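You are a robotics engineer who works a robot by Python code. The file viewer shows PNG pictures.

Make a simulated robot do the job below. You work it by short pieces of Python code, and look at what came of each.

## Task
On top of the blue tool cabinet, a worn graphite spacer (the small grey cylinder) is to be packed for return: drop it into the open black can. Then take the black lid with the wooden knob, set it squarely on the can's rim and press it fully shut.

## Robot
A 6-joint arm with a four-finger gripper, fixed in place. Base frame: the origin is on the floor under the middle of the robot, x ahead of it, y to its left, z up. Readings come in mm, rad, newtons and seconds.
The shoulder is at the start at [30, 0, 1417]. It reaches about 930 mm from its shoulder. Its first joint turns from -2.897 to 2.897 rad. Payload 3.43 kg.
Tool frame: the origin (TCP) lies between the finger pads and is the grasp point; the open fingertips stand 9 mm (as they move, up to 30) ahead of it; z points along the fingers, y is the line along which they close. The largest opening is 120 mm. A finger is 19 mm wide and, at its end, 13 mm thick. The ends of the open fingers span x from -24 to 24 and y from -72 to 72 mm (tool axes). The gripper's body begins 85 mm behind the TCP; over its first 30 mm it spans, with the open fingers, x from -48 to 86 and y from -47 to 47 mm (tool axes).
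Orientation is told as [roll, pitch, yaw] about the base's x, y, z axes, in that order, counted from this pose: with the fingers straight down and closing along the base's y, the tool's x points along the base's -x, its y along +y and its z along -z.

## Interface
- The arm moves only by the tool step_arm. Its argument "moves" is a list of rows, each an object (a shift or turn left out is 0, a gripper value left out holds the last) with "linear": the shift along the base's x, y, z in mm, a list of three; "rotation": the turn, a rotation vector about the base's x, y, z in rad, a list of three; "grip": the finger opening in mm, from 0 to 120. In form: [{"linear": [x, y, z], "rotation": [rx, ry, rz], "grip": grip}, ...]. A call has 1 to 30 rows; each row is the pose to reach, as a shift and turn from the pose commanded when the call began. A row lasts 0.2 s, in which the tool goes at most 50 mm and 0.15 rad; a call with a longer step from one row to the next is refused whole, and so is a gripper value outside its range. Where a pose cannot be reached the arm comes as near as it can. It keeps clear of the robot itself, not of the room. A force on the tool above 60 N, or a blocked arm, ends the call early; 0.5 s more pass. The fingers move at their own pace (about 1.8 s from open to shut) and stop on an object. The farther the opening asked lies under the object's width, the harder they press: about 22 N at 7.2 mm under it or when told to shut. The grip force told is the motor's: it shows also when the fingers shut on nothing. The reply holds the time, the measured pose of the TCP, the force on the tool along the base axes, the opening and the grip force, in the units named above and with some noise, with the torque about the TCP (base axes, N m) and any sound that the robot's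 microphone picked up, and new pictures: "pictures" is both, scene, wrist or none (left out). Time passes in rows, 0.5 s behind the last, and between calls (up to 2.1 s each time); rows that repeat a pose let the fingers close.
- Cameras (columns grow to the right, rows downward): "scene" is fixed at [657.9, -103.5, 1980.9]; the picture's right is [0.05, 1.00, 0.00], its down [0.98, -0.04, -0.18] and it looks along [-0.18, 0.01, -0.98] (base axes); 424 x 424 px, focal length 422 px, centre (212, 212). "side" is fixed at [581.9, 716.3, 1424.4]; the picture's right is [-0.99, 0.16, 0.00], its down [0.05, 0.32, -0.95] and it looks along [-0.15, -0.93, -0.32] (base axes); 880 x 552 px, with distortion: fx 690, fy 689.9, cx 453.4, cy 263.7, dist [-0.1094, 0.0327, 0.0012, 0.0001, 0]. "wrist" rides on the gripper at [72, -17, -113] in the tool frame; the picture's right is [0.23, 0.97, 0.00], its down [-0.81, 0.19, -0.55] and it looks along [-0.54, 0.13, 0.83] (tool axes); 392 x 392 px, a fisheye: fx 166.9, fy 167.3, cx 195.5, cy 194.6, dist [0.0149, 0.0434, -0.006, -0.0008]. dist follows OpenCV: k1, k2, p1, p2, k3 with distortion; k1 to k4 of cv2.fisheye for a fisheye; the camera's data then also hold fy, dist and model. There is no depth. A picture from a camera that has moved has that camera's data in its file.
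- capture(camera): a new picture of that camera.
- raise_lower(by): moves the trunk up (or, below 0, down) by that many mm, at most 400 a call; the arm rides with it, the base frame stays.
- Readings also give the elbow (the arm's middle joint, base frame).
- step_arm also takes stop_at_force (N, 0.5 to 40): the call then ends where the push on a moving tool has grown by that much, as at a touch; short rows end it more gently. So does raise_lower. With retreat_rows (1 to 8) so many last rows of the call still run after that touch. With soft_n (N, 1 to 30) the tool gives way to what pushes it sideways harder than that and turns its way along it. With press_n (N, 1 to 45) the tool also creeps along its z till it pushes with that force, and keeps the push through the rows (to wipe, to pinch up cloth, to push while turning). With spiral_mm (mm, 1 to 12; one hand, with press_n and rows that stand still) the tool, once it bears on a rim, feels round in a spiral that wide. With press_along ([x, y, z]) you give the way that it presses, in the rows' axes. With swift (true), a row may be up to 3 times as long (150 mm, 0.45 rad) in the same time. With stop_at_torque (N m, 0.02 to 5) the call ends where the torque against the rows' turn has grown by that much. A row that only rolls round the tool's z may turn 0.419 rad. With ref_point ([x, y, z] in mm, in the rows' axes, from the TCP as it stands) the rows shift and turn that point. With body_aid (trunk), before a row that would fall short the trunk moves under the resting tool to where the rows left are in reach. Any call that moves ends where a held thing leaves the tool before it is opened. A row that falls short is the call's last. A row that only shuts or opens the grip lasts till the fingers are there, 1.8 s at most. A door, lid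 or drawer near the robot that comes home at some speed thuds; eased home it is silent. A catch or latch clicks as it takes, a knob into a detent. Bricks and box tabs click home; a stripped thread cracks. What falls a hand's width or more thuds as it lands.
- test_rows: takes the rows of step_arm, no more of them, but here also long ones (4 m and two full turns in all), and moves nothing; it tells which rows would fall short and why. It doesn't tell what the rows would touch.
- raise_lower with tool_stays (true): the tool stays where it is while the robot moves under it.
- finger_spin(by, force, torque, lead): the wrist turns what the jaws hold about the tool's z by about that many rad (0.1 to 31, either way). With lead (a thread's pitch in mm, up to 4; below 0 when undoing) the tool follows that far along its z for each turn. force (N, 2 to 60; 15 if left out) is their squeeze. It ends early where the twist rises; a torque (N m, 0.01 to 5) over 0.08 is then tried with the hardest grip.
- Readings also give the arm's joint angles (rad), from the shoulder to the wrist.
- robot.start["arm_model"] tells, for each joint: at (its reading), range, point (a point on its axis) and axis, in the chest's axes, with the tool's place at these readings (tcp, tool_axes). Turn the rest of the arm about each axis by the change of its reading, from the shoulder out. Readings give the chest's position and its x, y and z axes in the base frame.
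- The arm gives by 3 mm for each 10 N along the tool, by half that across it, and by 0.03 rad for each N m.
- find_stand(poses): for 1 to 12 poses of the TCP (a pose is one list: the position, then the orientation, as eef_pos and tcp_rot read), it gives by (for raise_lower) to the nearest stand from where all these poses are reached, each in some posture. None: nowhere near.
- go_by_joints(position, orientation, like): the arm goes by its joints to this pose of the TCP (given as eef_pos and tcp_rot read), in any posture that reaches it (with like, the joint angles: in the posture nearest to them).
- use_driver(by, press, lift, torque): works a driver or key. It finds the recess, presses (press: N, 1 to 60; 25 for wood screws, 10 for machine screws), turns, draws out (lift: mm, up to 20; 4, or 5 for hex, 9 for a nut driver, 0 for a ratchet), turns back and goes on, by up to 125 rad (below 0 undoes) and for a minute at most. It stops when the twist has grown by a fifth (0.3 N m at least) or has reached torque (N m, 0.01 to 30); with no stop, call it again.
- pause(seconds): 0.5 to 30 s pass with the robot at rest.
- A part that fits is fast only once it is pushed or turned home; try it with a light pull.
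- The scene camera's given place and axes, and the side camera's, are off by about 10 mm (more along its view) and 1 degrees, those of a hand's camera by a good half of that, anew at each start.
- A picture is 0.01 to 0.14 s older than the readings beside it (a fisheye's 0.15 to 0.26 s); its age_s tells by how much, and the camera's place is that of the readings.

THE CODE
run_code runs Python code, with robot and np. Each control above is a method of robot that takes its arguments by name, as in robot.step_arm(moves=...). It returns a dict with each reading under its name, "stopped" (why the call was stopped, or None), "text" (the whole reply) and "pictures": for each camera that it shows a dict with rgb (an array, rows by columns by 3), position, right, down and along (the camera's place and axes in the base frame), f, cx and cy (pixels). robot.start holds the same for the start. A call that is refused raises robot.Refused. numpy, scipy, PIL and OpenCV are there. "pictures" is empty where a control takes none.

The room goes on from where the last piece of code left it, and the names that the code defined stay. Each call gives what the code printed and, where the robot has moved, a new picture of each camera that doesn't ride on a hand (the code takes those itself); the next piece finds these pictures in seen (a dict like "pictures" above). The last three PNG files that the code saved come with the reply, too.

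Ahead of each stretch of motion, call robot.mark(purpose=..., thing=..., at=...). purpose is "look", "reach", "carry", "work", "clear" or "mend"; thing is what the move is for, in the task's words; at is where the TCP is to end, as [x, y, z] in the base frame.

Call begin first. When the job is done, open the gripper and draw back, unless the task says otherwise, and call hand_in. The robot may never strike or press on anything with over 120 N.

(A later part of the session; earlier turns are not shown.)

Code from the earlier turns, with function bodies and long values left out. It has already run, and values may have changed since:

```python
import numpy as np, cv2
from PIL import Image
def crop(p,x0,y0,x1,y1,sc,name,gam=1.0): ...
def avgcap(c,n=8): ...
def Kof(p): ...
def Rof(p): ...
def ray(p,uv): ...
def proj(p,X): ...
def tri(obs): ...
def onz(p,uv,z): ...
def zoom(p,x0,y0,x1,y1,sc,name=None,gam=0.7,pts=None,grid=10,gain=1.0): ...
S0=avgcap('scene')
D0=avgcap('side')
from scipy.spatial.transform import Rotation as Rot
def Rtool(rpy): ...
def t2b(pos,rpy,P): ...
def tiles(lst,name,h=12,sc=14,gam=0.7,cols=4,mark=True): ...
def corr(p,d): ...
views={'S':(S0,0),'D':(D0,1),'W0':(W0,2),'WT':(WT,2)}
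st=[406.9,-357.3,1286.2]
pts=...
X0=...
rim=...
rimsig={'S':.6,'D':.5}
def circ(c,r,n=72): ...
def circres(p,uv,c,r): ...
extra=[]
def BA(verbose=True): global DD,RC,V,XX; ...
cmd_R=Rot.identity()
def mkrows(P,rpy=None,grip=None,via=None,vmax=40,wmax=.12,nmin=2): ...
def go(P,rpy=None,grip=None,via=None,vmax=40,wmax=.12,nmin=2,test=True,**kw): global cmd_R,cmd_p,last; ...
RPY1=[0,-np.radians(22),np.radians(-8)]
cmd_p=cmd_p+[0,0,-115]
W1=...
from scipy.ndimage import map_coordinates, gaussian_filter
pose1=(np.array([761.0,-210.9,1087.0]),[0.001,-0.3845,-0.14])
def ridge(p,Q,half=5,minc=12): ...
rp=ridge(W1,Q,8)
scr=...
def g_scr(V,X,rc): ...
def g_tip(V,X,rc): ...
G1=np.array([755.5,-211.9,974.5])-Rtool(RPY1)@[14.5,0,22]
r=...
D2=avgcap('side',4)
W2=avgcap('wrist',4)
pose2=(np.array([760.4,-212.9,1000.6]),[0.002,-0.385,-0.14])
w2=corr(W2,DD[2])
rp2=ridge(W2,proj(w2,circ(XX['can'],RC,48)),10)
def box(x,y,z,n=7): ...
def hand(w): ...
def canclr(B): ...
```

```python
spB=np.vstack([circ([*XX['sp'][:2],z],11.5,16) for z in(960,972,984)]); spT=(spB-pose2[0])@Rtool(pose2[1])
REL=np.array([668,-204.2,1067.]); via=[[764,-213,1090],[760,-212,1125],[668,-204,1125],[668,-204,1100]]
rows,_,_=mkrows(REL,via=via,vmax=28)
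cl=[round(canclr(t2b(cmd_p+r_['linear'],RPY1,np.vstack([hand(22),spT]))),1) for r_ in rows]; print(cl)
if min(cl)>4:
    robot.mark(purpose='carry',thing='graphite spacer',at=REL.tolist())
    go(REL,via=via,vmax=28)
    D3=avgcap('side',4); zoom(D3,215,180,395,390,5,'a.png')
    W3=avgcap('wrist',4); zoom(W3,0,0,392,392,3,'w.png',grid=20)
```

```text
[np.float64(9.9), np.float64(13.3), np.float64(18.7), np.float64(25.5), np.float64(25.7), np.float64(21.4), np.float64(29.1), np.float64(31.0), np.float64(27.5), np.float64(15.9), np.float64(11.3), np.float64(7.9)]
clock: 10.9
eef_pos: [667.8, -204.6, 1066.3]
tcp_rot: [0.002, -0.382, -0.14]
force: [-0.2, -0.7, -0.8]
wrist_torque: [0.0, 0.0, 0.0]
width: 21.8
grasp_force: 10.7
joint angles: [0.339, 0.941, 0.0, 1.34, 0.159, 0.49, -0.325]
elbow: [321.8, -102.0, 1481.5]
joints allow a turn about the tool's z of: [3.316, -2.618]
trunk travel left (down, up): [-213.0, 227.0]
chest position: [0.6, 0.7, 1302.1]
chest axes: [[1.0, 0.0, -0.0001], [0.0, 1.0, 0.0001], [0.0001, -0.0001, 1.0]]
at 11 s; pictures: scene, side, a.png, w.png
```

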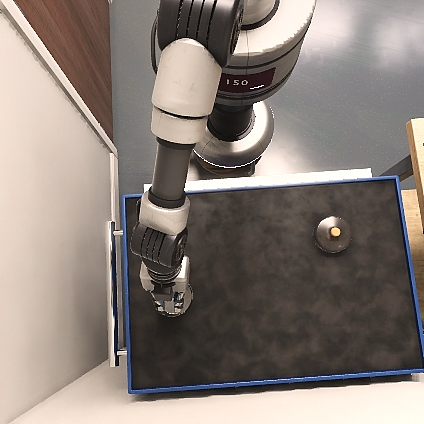

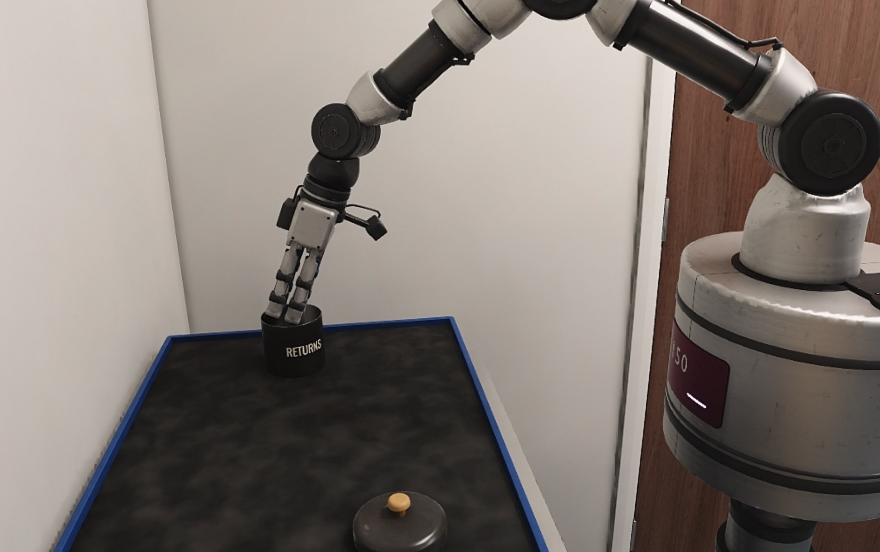

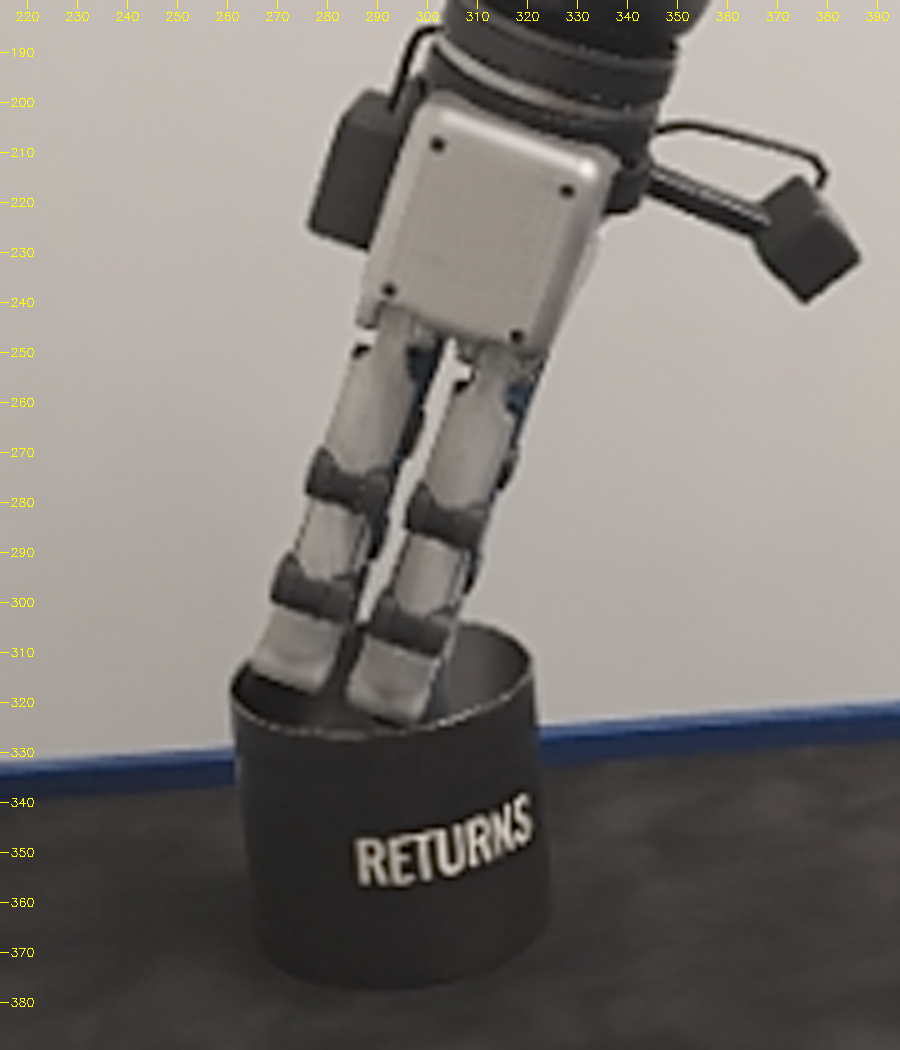

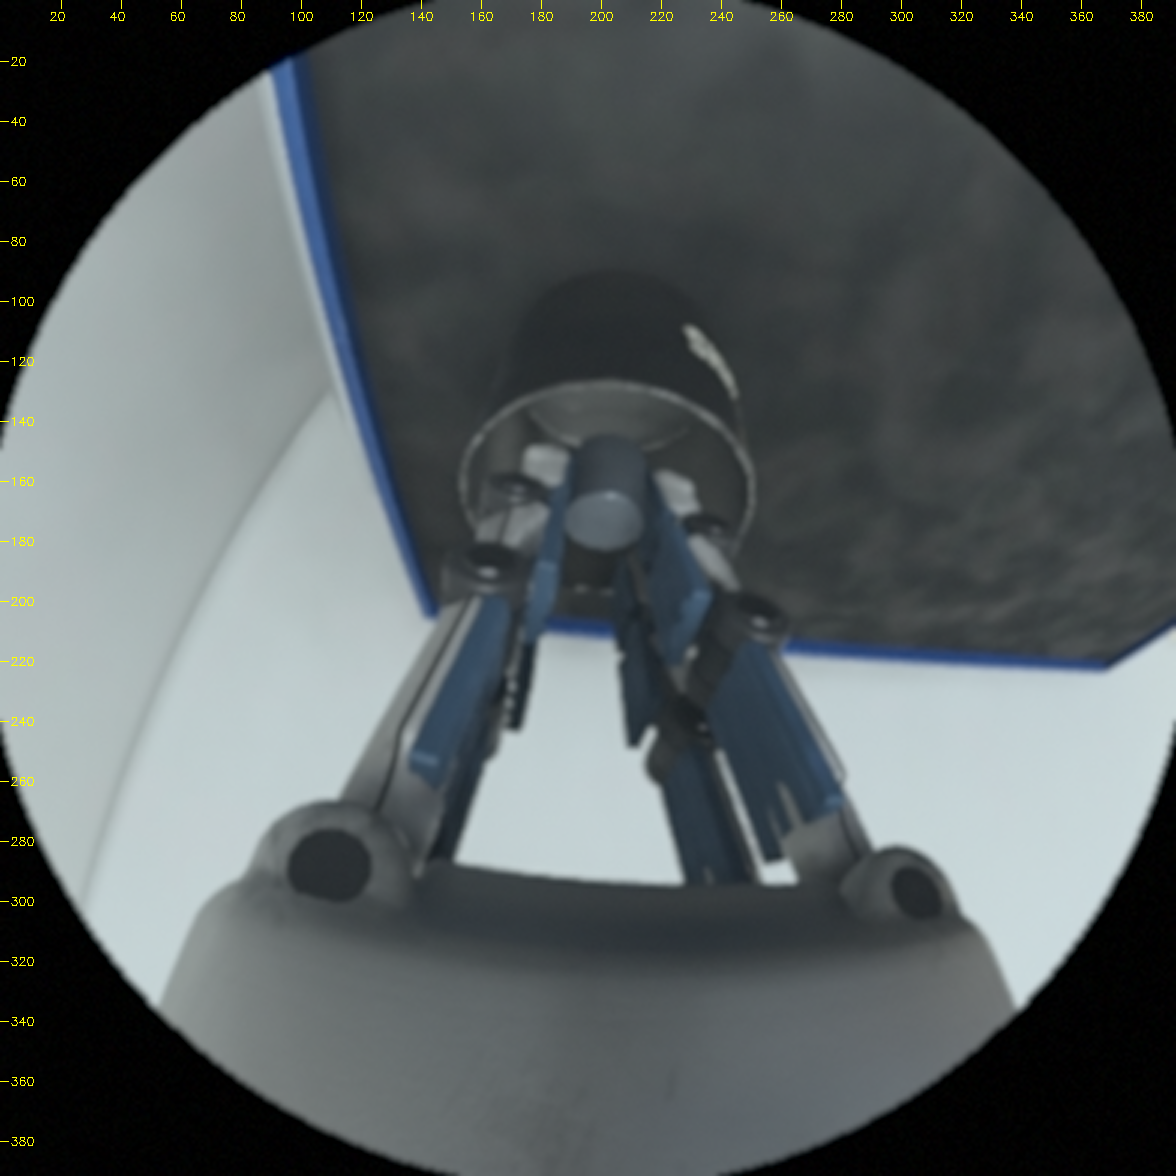

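```python
pose3=(np.array([667.8,-204.5,1066.6]),[0.002,-0.383,-0.14])
robot.mark(purpose='clear',thing='graphite spacer',at=REL.tolist())
r=robot.step_arm(moves=[{'grip':30}]); print(r['text'])
W3b=avgcap('wrist',3); zoom(W3b,130,80,280,230,5,'b.png',grid=20)
RPY2=[0,0,0]; PRE2=np.array([549.4,176.6,1052.]); via=[[660,-204,1130],[640,-150,1130],[549,177,1125]]
rows,P,Rg=mkrows(PRE2,RPY2,via=via,vmax=45)
for i,r_ in enumerate(rows): r_['grip']=30 if i<3 else 44
cl=[round(float(canclr(t2b(cmd_p+r_['linear'],(Rot.from_rotvec(r_['rotation'])*cmd_R).as_euler('xyz'),hand(r_['grip'])))),1) for r_ in rows]; print(cl)
t=robot.test_rows(moves=rows)['text'];print(t)
gone=np.abs(W3b['rgbf'][166:180,192:210]-W3['rgbf'][166:180,192:210]).mean(); print('change',gone)
if min(cl)>4 and 'every row' in t and gone>10:
    robot.mark(purpose='reach',thing='black lid with the wooden knob',at=[549.4,176.6,1014])
    last=robot.step_arm(moves=rows); cmd_p,cmd_R=P,Rg; print(last['text'])
    D4=avgcap('side',6); zoom(D4,320,260,520,552,4,'a.png')
    W4=avgcap('wrist',8); zoom(W4,0,0,392,392,3,'w.png',grid=20); S4=avgcap('scene',6)
```

```text
clock: 11.4
eef_pos: [667.8, -204.4, 1066.5]
tcp_rot: [0.002, -0.382, -0.138]
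force: [0.6, 1.2, 0.7]
mean force: [0.09, -0.22, -0.12]
wrist_torque: [0.0, 0.0, -0.01]
width: 30.3
grasp_force: 0.0
joint angles: [0.337, 0.939, 0.0, 1.34, 0.159, 0.49, -0.323]
elbow: [321.8, -102.0, 1481.5]
joints allow a turn about the tool's z of: [3.316, -2.618]
trunk travel left (down, up): [-213.0, 227.0]
chest position: [0.5, 0.8, 1302.1]
chest axes: [[1.0, 0.0, 0.0], [0.0, 1.0, 0.0], [0.0, 0.0, 1.0]]
[9.6, 13.4, 28.3, 38.6, 51.3, 72.4, 103.9, 142.3, 182.3, 221.0, 255.0, 283.2, 302.3, 309.8, 309.8]
every row is in reach
change 19.996913580246915
clock: 14.9
eef_pos: [550.3, 175.9, 1051.7]
tcp_rot: [-0.005, 0.0, -0.002]
force: [0.2, 0.5, -0.8]
wrist_torque: [0.01, -0.01, 0.01]
width: 44.1
grasp_force: 0.0
joint angles: [-0.328, 0.86, 0.0, 1.496, -0.003, 0.787, 0.335]
elbow: [307.8, 94.8, 1505.6]
joints allow a turn about the tool's z of: [2.618, -3.316]
trunk travel left (down, up): [-213.0, 227.0]
chest position: [0.6, 0.8, 1302.1]
chest axes: [[1.0, 0.0, -0.0001], [0.0, 1.0, 0.0], [0.0001, 0.0, 1.0]]
at 15 s; pictures: scene, side, b.png, a.png, w.png
```

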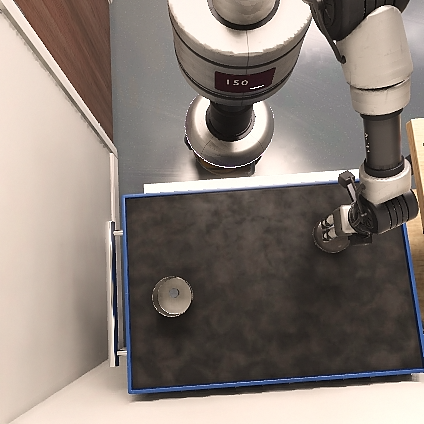

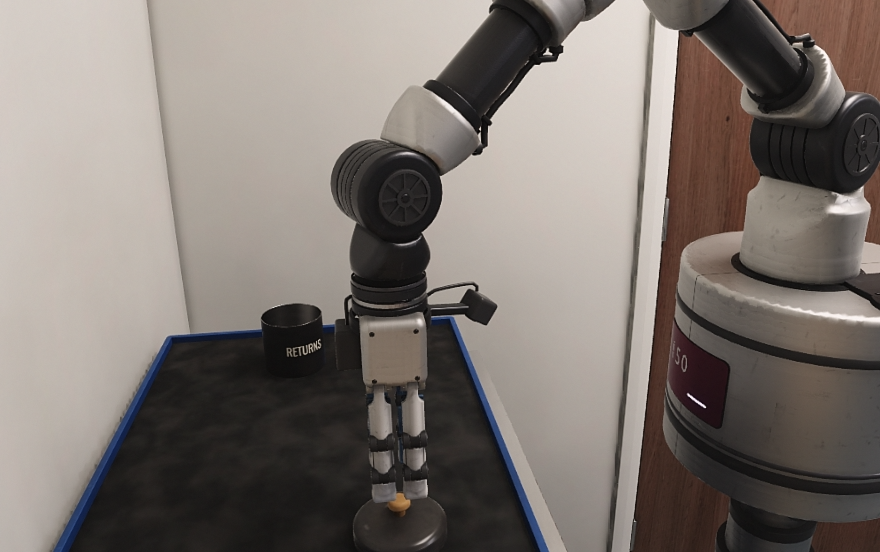

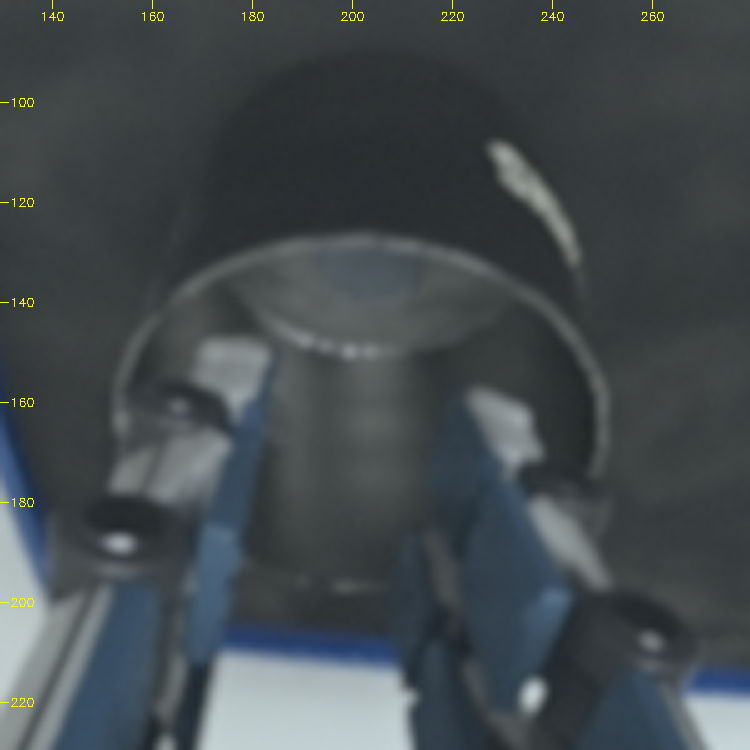

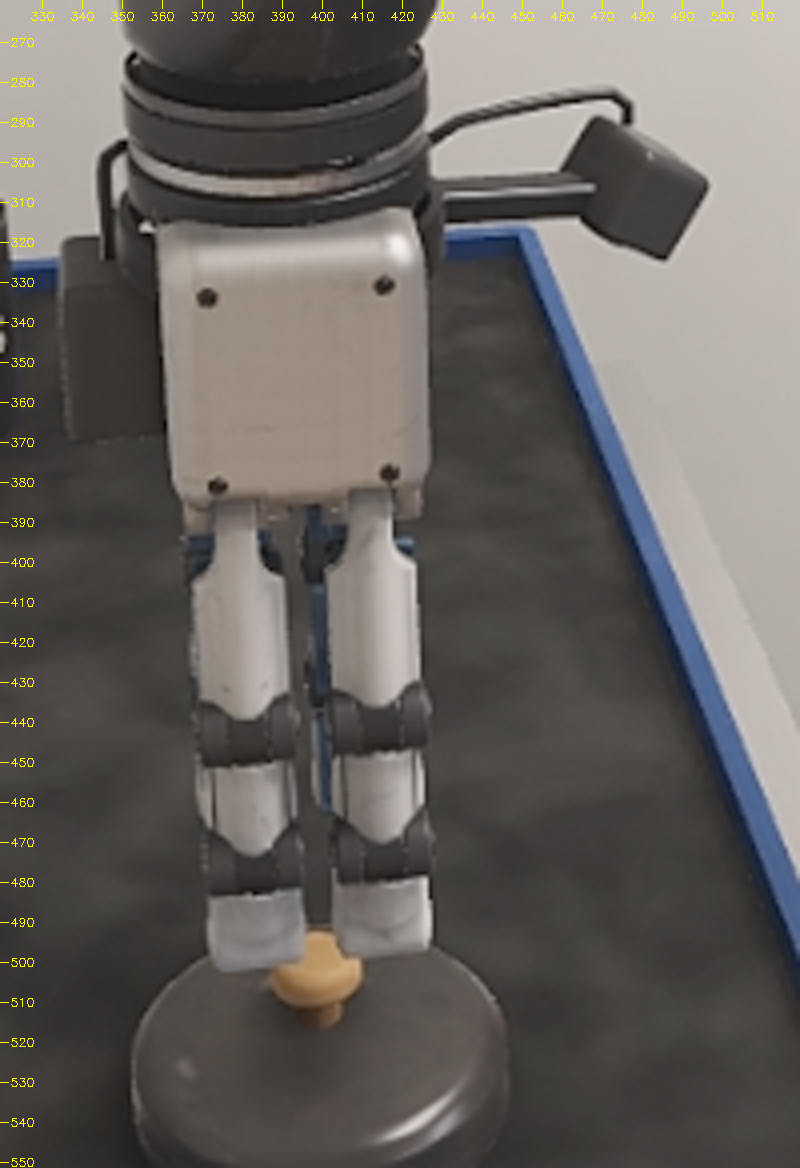

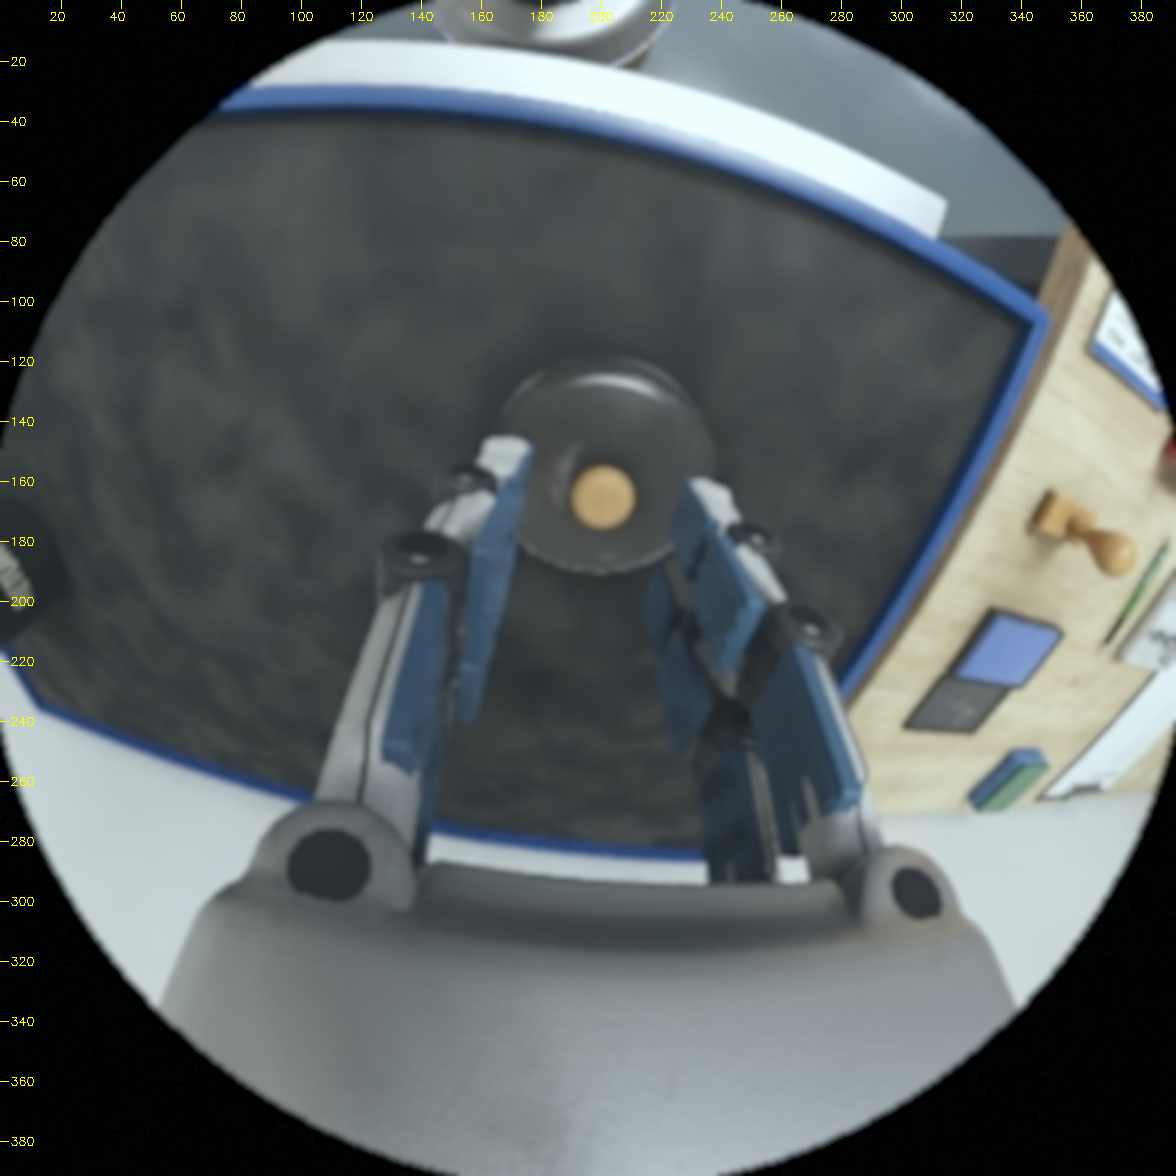

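```python
pose4=(np.array([550.2,176.0,1051.8]),[-0.005,0,-0.002])
def knobc(p,x0,y0,x1,y1):
    im=p['rgbf'][y0:y1,x0:x1]; d=im[...,0]-im[...,2]; m=np.clip((d-np.median(d))/(np.percentile(d,92)-np.median(d))*3-1,0,1)
    yy,xx=np.mgrid[y0:y1,x0:x1]; return np.array([(m*xx).sum(),(m*yy).sum()])/m.sum(), 2*np.sqrt(m.sum()/np.pi)
kc=knobc(W4,180,145,222,186); print(kc)
views['W3']=(W3,2); rim['W3']=np.array([q for q in ridge(W3,proj(corr(W3,DD[2]),circ(XX['can'],RC,48)),5,6) if q[1]<163 or (q[1]>194 and 187<q[0]<204)]); rimsig['W3']=.5
views['W4']=(W4,2); pts['knob'].append(('W4',kc[0],.4)); pts['c3'].append(('W4',(350.3,104),1)); pts['c2'].append(('W4',(12.5,236.3),1.2))
scr.append(('D',pose3,[(302,208.5),(327.8,217.6),(292.3,237.4),(317.9,246.6)]))
scr.append(('D',pose4,[(371.1,333.8),(415.5,330.8),(373.9,380.8),(416.7,377.4)]))
BA(False); print(circres(V['W3'],rim['W3'],XX['can'],RC).round(1)); print(np.round(g_scr(V,XX,RC),1))
k=XX['knob']
print([(v,(proj(V[v],k)[0]-uv).round(1)) for v,uv,_ in pts['knob']])
M=np.vstack([circ([*k[:2],960.5],45),circ([*k[:2],978],45),circ([*k[:2],982],4.5,16),circ([*k[:2],k[2]+2],11,24),circ([*k[:2],k[2]-2],11,24)])
zoom(D0,340,475,460,552,10,'c.png',pts=proj(V['D'],M))
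zoom(W4,150,100,250,200,10,'w.png',pts=proj(V['W4'],M),gain=1.8,gam=1)
Image.fromarray(np.hstack([zoom(S0,140,265,210,330,9),zoom(S4,140,265,210,330,9)])).save('a.png')
print(cv2.phaseCorrelate(D0['rgbf'][295:380,255:328].mean(2),D4['rgbf'][295:380,255:328].mean(2)))
```

```text
(array([200.60327361, 165.22915286]), np.float64(20.27765152836961))
cost 41.16482179605729 rc 42.36 0.15
[[-2.7707  3.1739  9.6911  0.0043  0.005  -0.0257]
 [ 2.0131  5.5944 -2.9065  0.0019  0.0005 -0.0091]
 [-1.7079 -2.3766  6.799   0.0046  0.0062 -0.0083]]
c1 [ 418.3 -320.7  967.4] [1.  1.2 1.1]
c2 [ 878.4 -320.2  967.4] [1.1 1.2 1.1]
c3 [417.7 356.2 967.4] [1.3 1.9 1.2]
knob [549.3 178.8 995.8] [0.5 0.6 1. ]
sp [ 755.3 -211.3  983.2] [0.6 0.6 0.8]
can [ 668.8 -203.2 1038.4] [0.4 0.4 0.5]
scrA [  17.5   44.2 -140.5] [0.2 1.3 0.7]
scrB [ 17.5  44.2 -98.6] [0.2 1.3 0.7]
tip48 [23.6 24.3 28. ] [0.3 0.4 0.9]
[-0.   0.2  0.2  0.1 -0.2 -0.2 -0.2 -0.4 -0.2 -0.2 -0.   0.   0.1 -0.   0.   0.2  0.3 -0.  -0.   0.1  0.2 -0.1]
[ 0.   0.1 -0.1  0.4 -0.2  0.3  0.1  0.6 -0.1  0.2  0.1 -0.  -0.   0.5 -0.2  0.1 -0.3  0.   0.2  0.3 -0.3 -0.   0.7 -0.2 -0.2 -0.6 -0.2 -0.6 -0.4 -0.7 -0.3
 -1.   0.3 -0.4  0.4  0.1  0.4  0.   0.2  0.  -0.   0.2 -0.4 -0.  -0.4  0.2 -0.1  0.1]
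[('S', array([0.3, 0.1])), ('D', array([0.6, 0.2])), ('W0', array([ 0.2, -0.4])), ('W4', array([-0.4,  0.3]))]
((0.4604572139275689, -0.11097872134981657), 0.9580015766108583)
at 15 s; pictures: c.png, w.png, a.png
```

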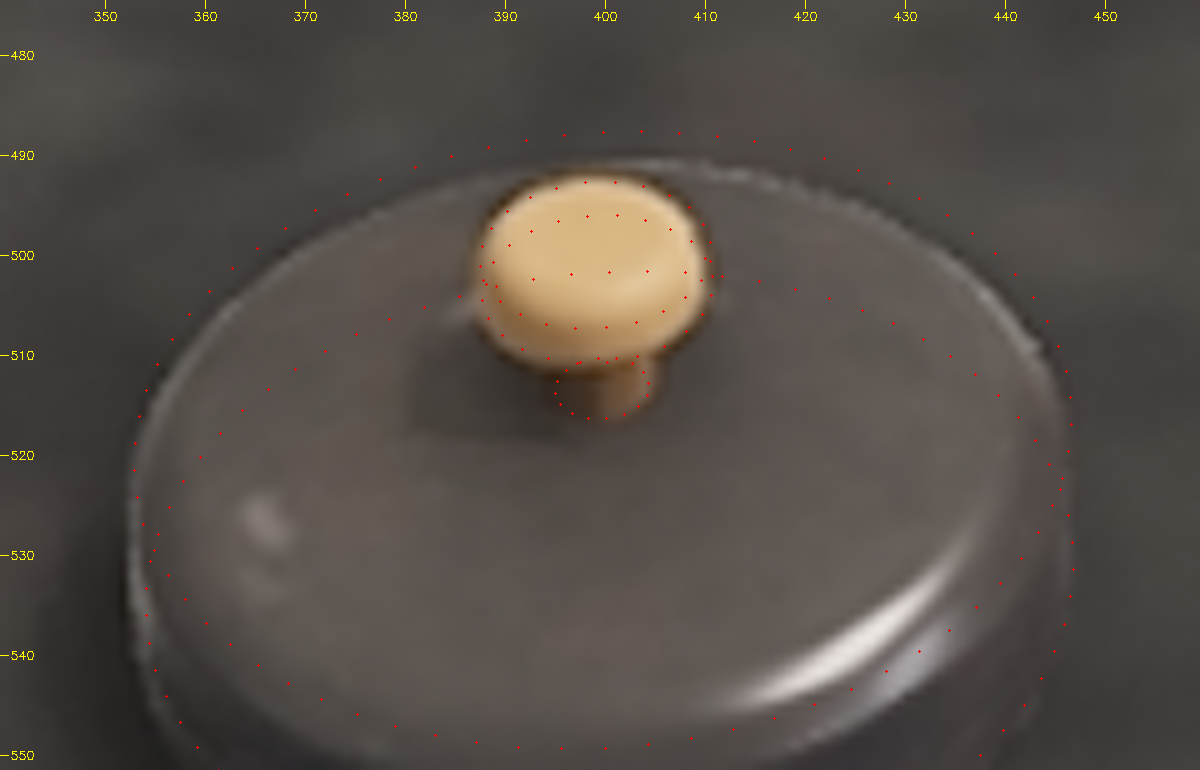

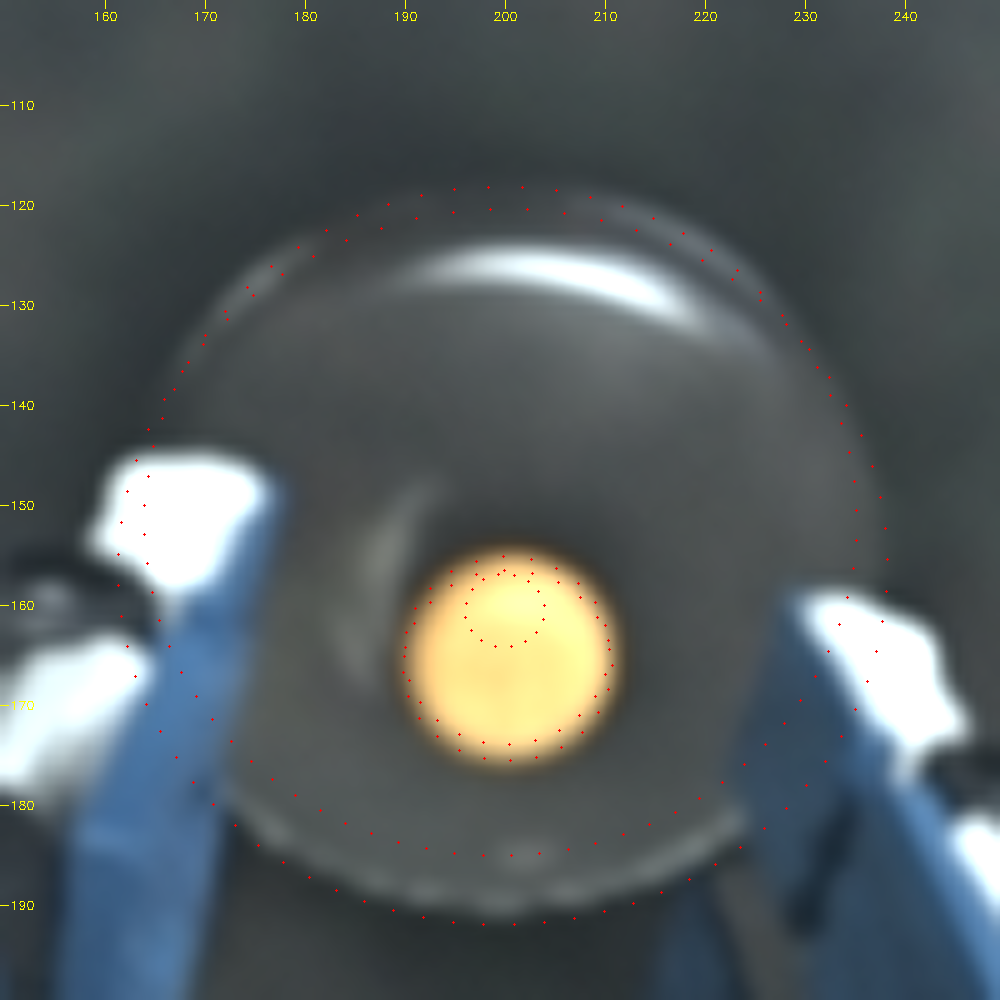

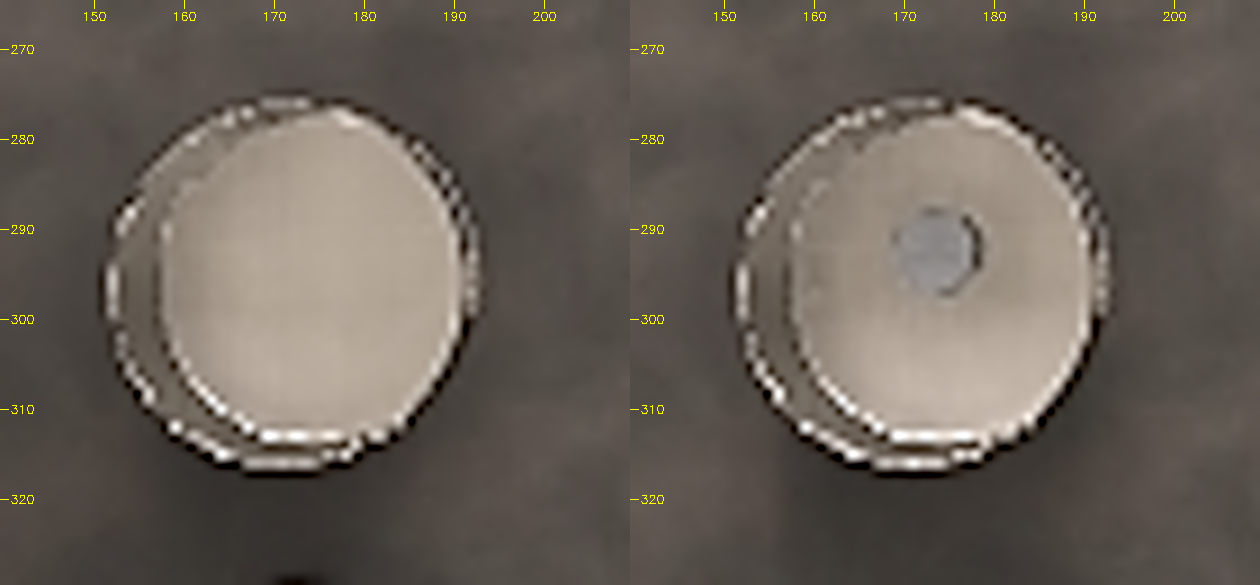

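```python
G2=np.array([548.9,179.4,1014.])
robot.mark(purpose='reach',thing='black lid with the wooden knob',at=G2.tolist())
r=go(G2,rpy=[0.003,0,0],grip=34,vmax=16)
if r and not r['stopped'] and np.linalg.norm(r['force'])<4:
    r=robot.step_arm(moves=[{'grip':12}]); print(r['text'])
r5=r
D5=avgcap('side',6); zoom(D5,335,420,465,552,8,'a.png')
W5=avgcap('wrist',8); zoom(W5,120,90,290,260,6,'w.png',grid=10,gain=1.5)
```

```text
clock: 15.9
eef_pos: [549.5, 179.6, 1014.7]
tcp_rot: [0.004, 0.0, -0.005]
force: [0.6, -0.3, 2.5]
wrist_torque: [-0.11, 0.01, -0.01]
width: 34.1
grasp_force: 0.2
joint angles: [-0.332, 0.929, 0.0, 1.491, 0.007, 0.719, 0.328]
elbow: [319.5, 97.4, 1482.4]
joints allow a turn about the tool's z of: [2.618, -3.316]
trunk travel left (down, up): [-213.0, 227.0]
chest position: [0.2, 0.6, 1302.1]
chest axes: [[1.0, 0.0, 0.0002], [0.0, 1.0, 0.0001], [-0.0002, -0.0001, 1.0]]
clock: 17.1
eef_pos: [549.5, 179.6, 1014.2]
tcp_rot: [0.002, -0.003, -0.003]
force: [1.5, 0.3, 3.0]
mean force: [0.22, -0.53, 3.38]
wrist_torque: [-0.04, 0.01, 0.0]
width: 19.2
grasp_force: 17.1
joint angles: [-0.333, 0.929, 0.0, 1.492, 0.002, 0.717, 0.333]
elbow: [319.9, 102.7, 1486.5]
joints allow a turn about the tool's z of: [2.618, -3.316]
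trunk travel left (down, up): [-213.0, 227.0]
chest position: [0.4, 0.7, 1302.1]
chest axes: [[1.0, 0.0, 0.0001], [0.0, 1.0, 0.0001], [-0.0001, -0.0001, 1.0]]
at 17 s; pictures: scene, side, a.png, w.png
```

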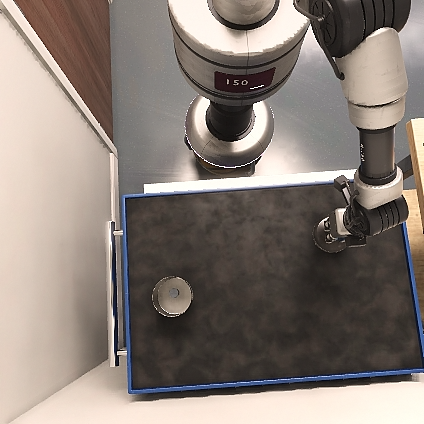

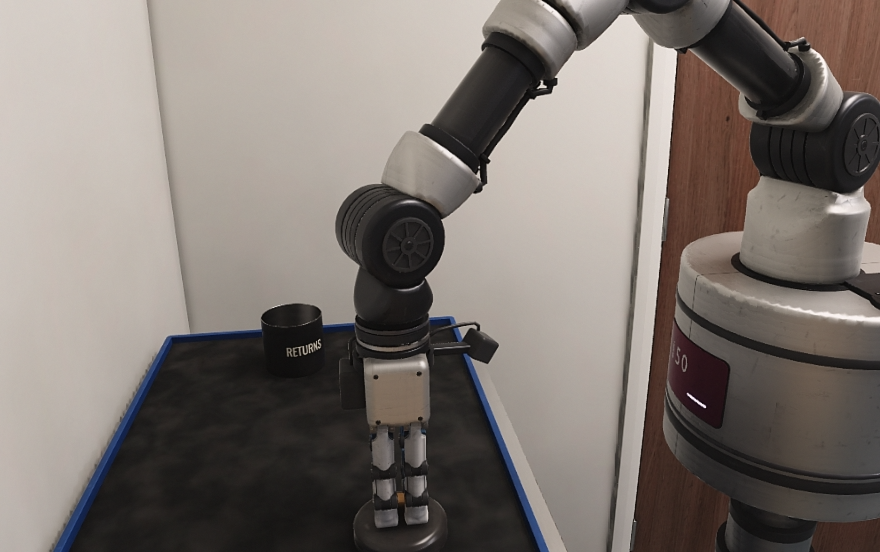

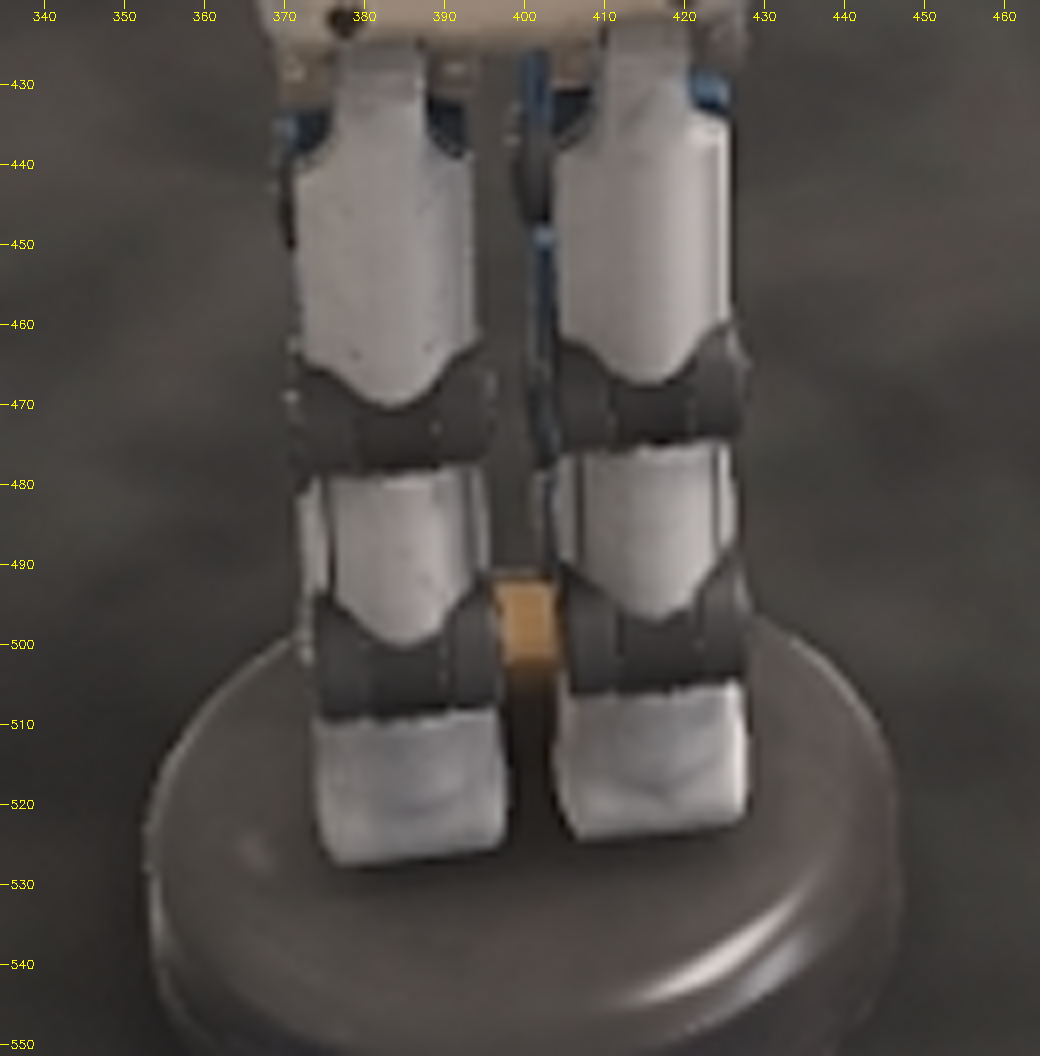

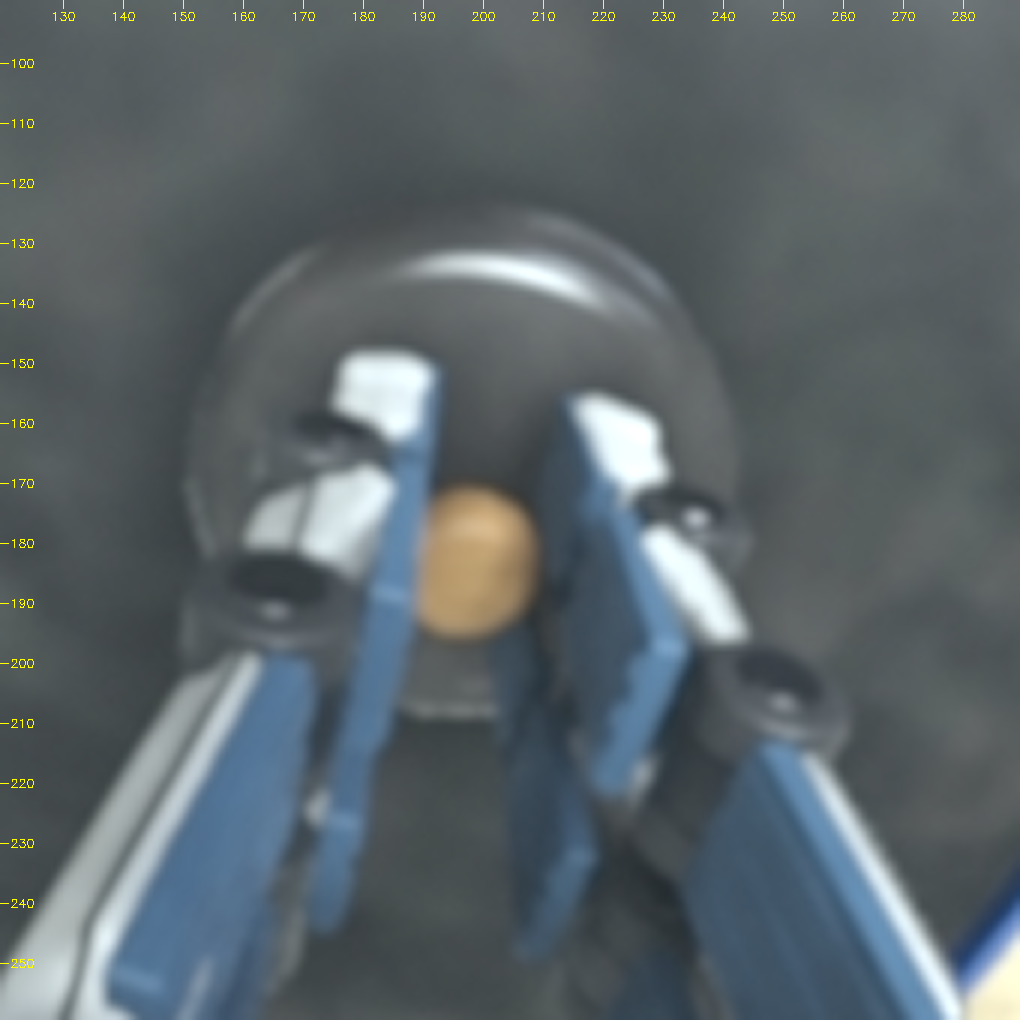

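```python
PRE3=np.array([668.8,-203.0,1103.])
robot.mark(purpose='carry',thing='black lid with the wooden knob',at=[668.8,-203.2,1090])
r=go(PRE3,rpy=[0,0,0],via=[[549,179,1110],[590,50,1125],[668.8,-200,1135]],vmax=40)
D6=avgcap('side',8); zoom(D6,240,200,350,385,7,'a.png')
W6=avgcap('wrist',8); zoom(W6,120,90,290,260,6,'w.png',grid=10,gain=1.5); S6=avgcap('scene',6)
```

```text
clock: 21.0
eef_pos: [668.6, -202.3, 1103.5]
tcp_rot: [0.004, -0.001, -0.003]
force: [0.4, -0.5, 0.1]
wrist_torque: [0.02, 0.02, 0.01]
width: 19.2
grasp_force: 17.1
joint angles: [0.309, 1.206, 0.0, 0.606, 0.003, 1.328, -0.307]
elbow: [355.2, -104.2, 1395.7]
joints allow a turn about the tool's z of: [3.316, -2.618]
trunk travel left (down, up): [-213.0, 227.0]
chest position: [0.5, 0.8, 1302.1]
chest axes: [[1.0, 0.0, 0.0], [0.0, 1.0, 0.0], [0.0, 0.0, 1.0]]
at 21 s; pictures: scene, side, a.png, w.png
```

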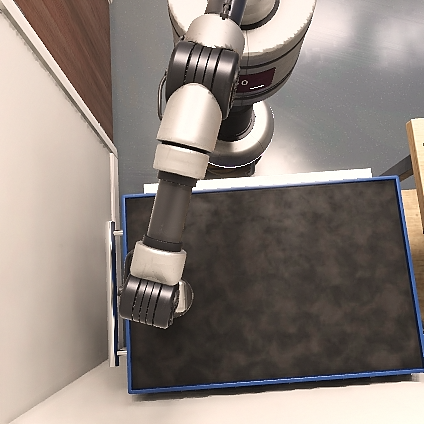

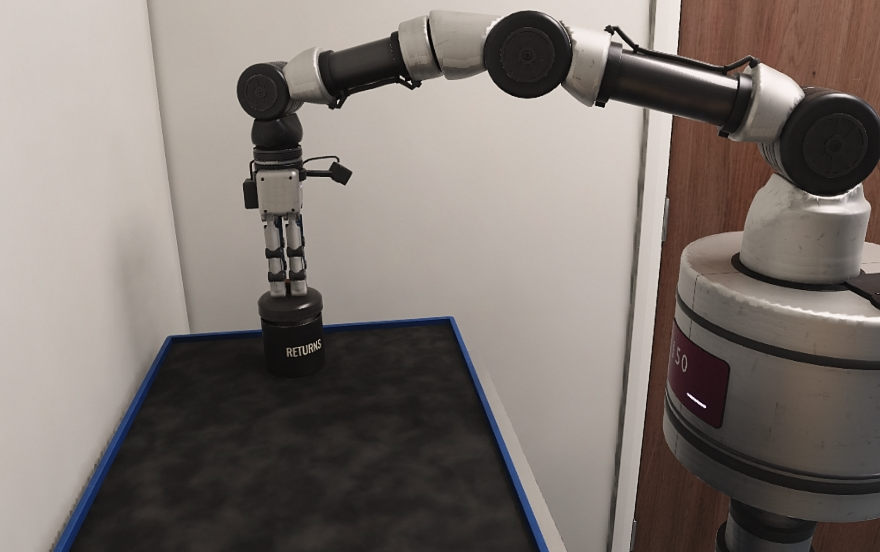

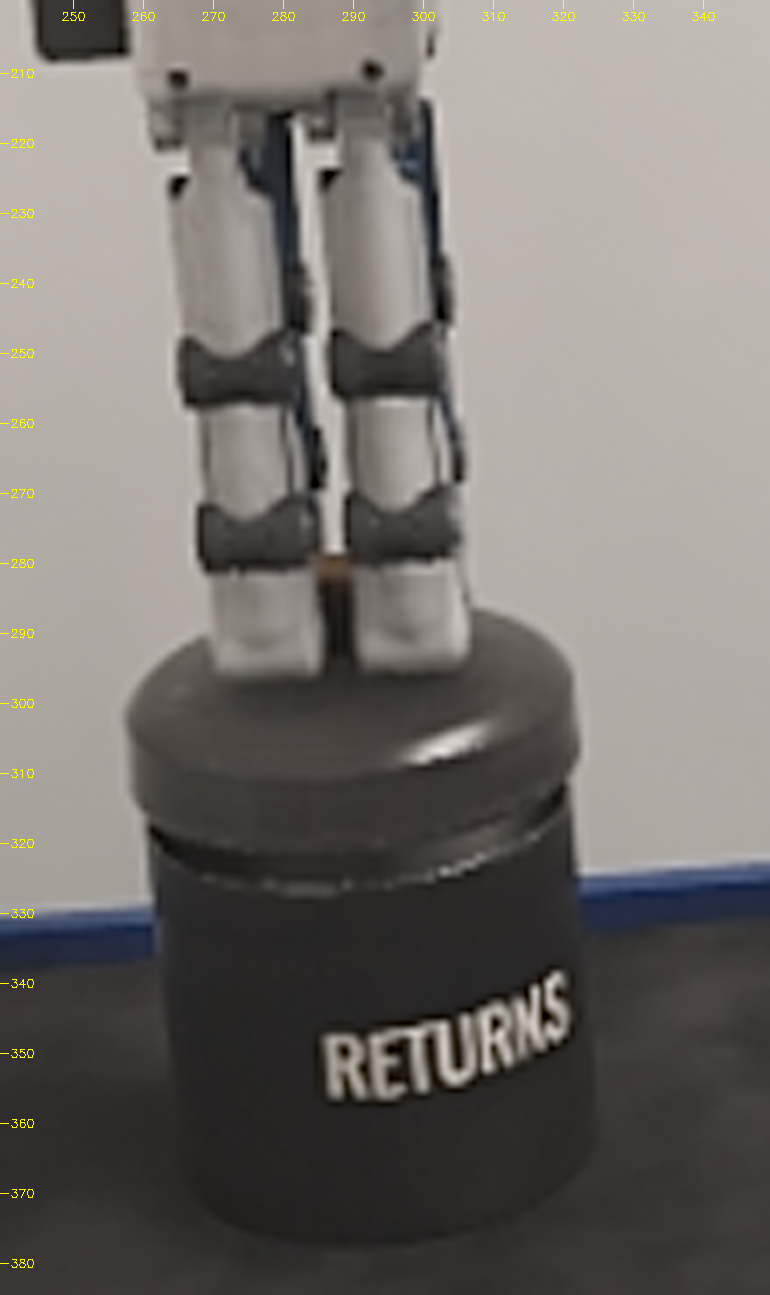

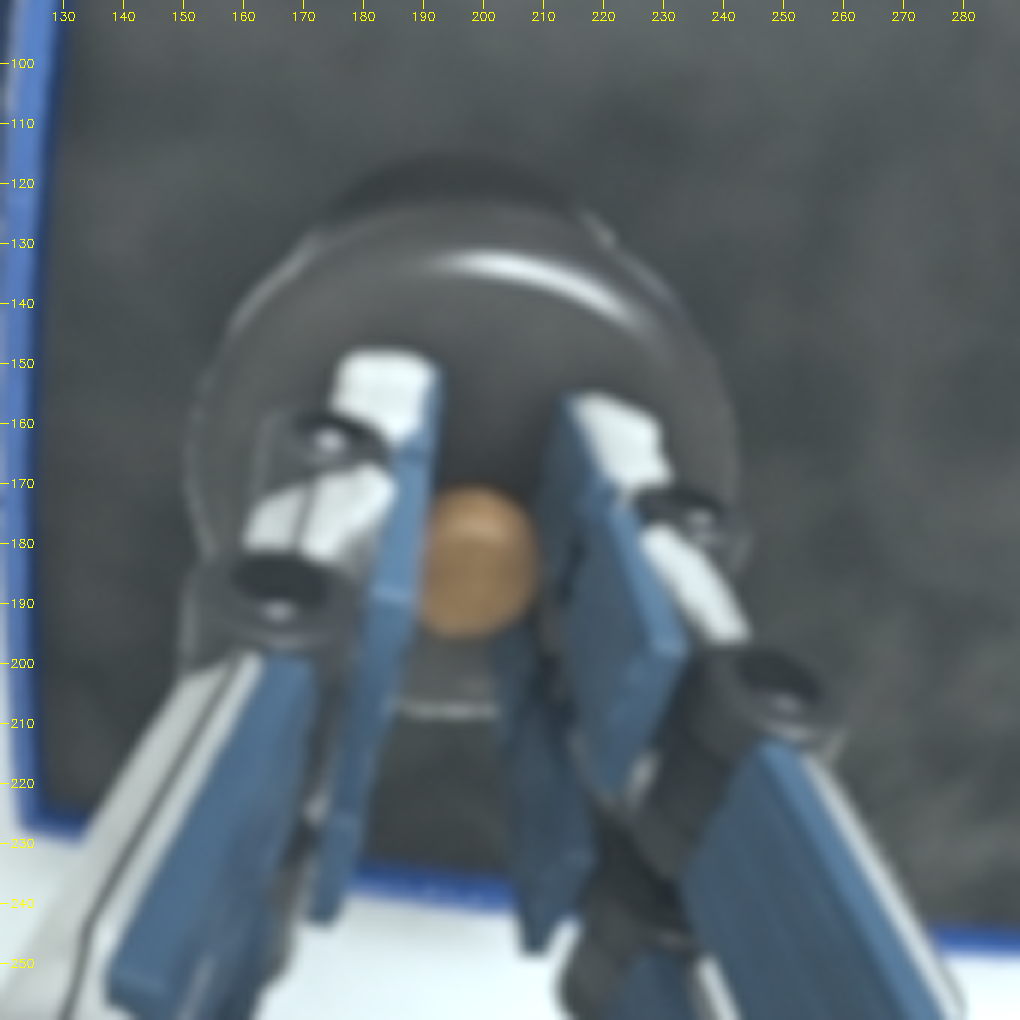

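```python
pose6=(np.array(last['eef_pos']),last['tcp_rot'])
g=D6['rgbf'].mean(2)
def edge(g,v,u0,u1):
    x=np.arange(u0,u1,.05);y=map_coordinates(g,[0*x+v,x],order=3);d=np.abs(y[20:]-y[:-20]);return x[np.argmax(d)+10]
def xat(uv,y=-203.2):
    d=ray(V['D'],uv)[0];return V['D']['position']+d*(y-V['D']['position'][1])/d[1]
for name,L,Rr in(('lid',(304,307,310),(299,302,305)),('can',(323,325,327),(317,319,321))):
    a=np.mean([xat((edge(g,v,253,266),v)) for v in L],0);b=np.mean([xat((edge(g,v,316,328),v)) for v in Rr],0)
    print(name,a.round(2),b.round(2),((a+b)/2).round(2),(a-b)[0].round(2))
w6=corr(W6,DD[2]); c=XX['can']
lidT=np.vstack([circ([0,0,54],44.7),circ([0,0,40],44.7)])
zoom(W6,145,105,255,215,11,'w.png',gain=1.8,gam=1,pts=np.vstack([proj(V['WT'],lidT),proj(w6,circ([*c[:2],961],42.5))]))
zoom(D6,245,275,335,340,14,'a.png',pts=proj(V['D'],np.vstack([t2b(*pose6,lidT),circ(c,RC)])))
print(t2b(*pose6,[0,0,54]), Rtool(r5['tcp_rot']).T@(np.array([*XX['knob'][:2],960])-r5['eef_pos']))
```

```text
lid [ 713.76 -203.2  1052.67] [ 624.08 -203.2  1053.91] [ 668.92 -203.2  1053.29] 89.68
can [ 712.54 -203.2  1024.91] [ 626.43 -203.2  1027.82] [ 669.49 -203.2  1026.37] 86.11
[[ 668.65464731 -202.08416355 1049.500459  ]] [ 0.35684394 -0.95662298 54.19736852]
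at 21 s; pictures: w.png, a.png
```

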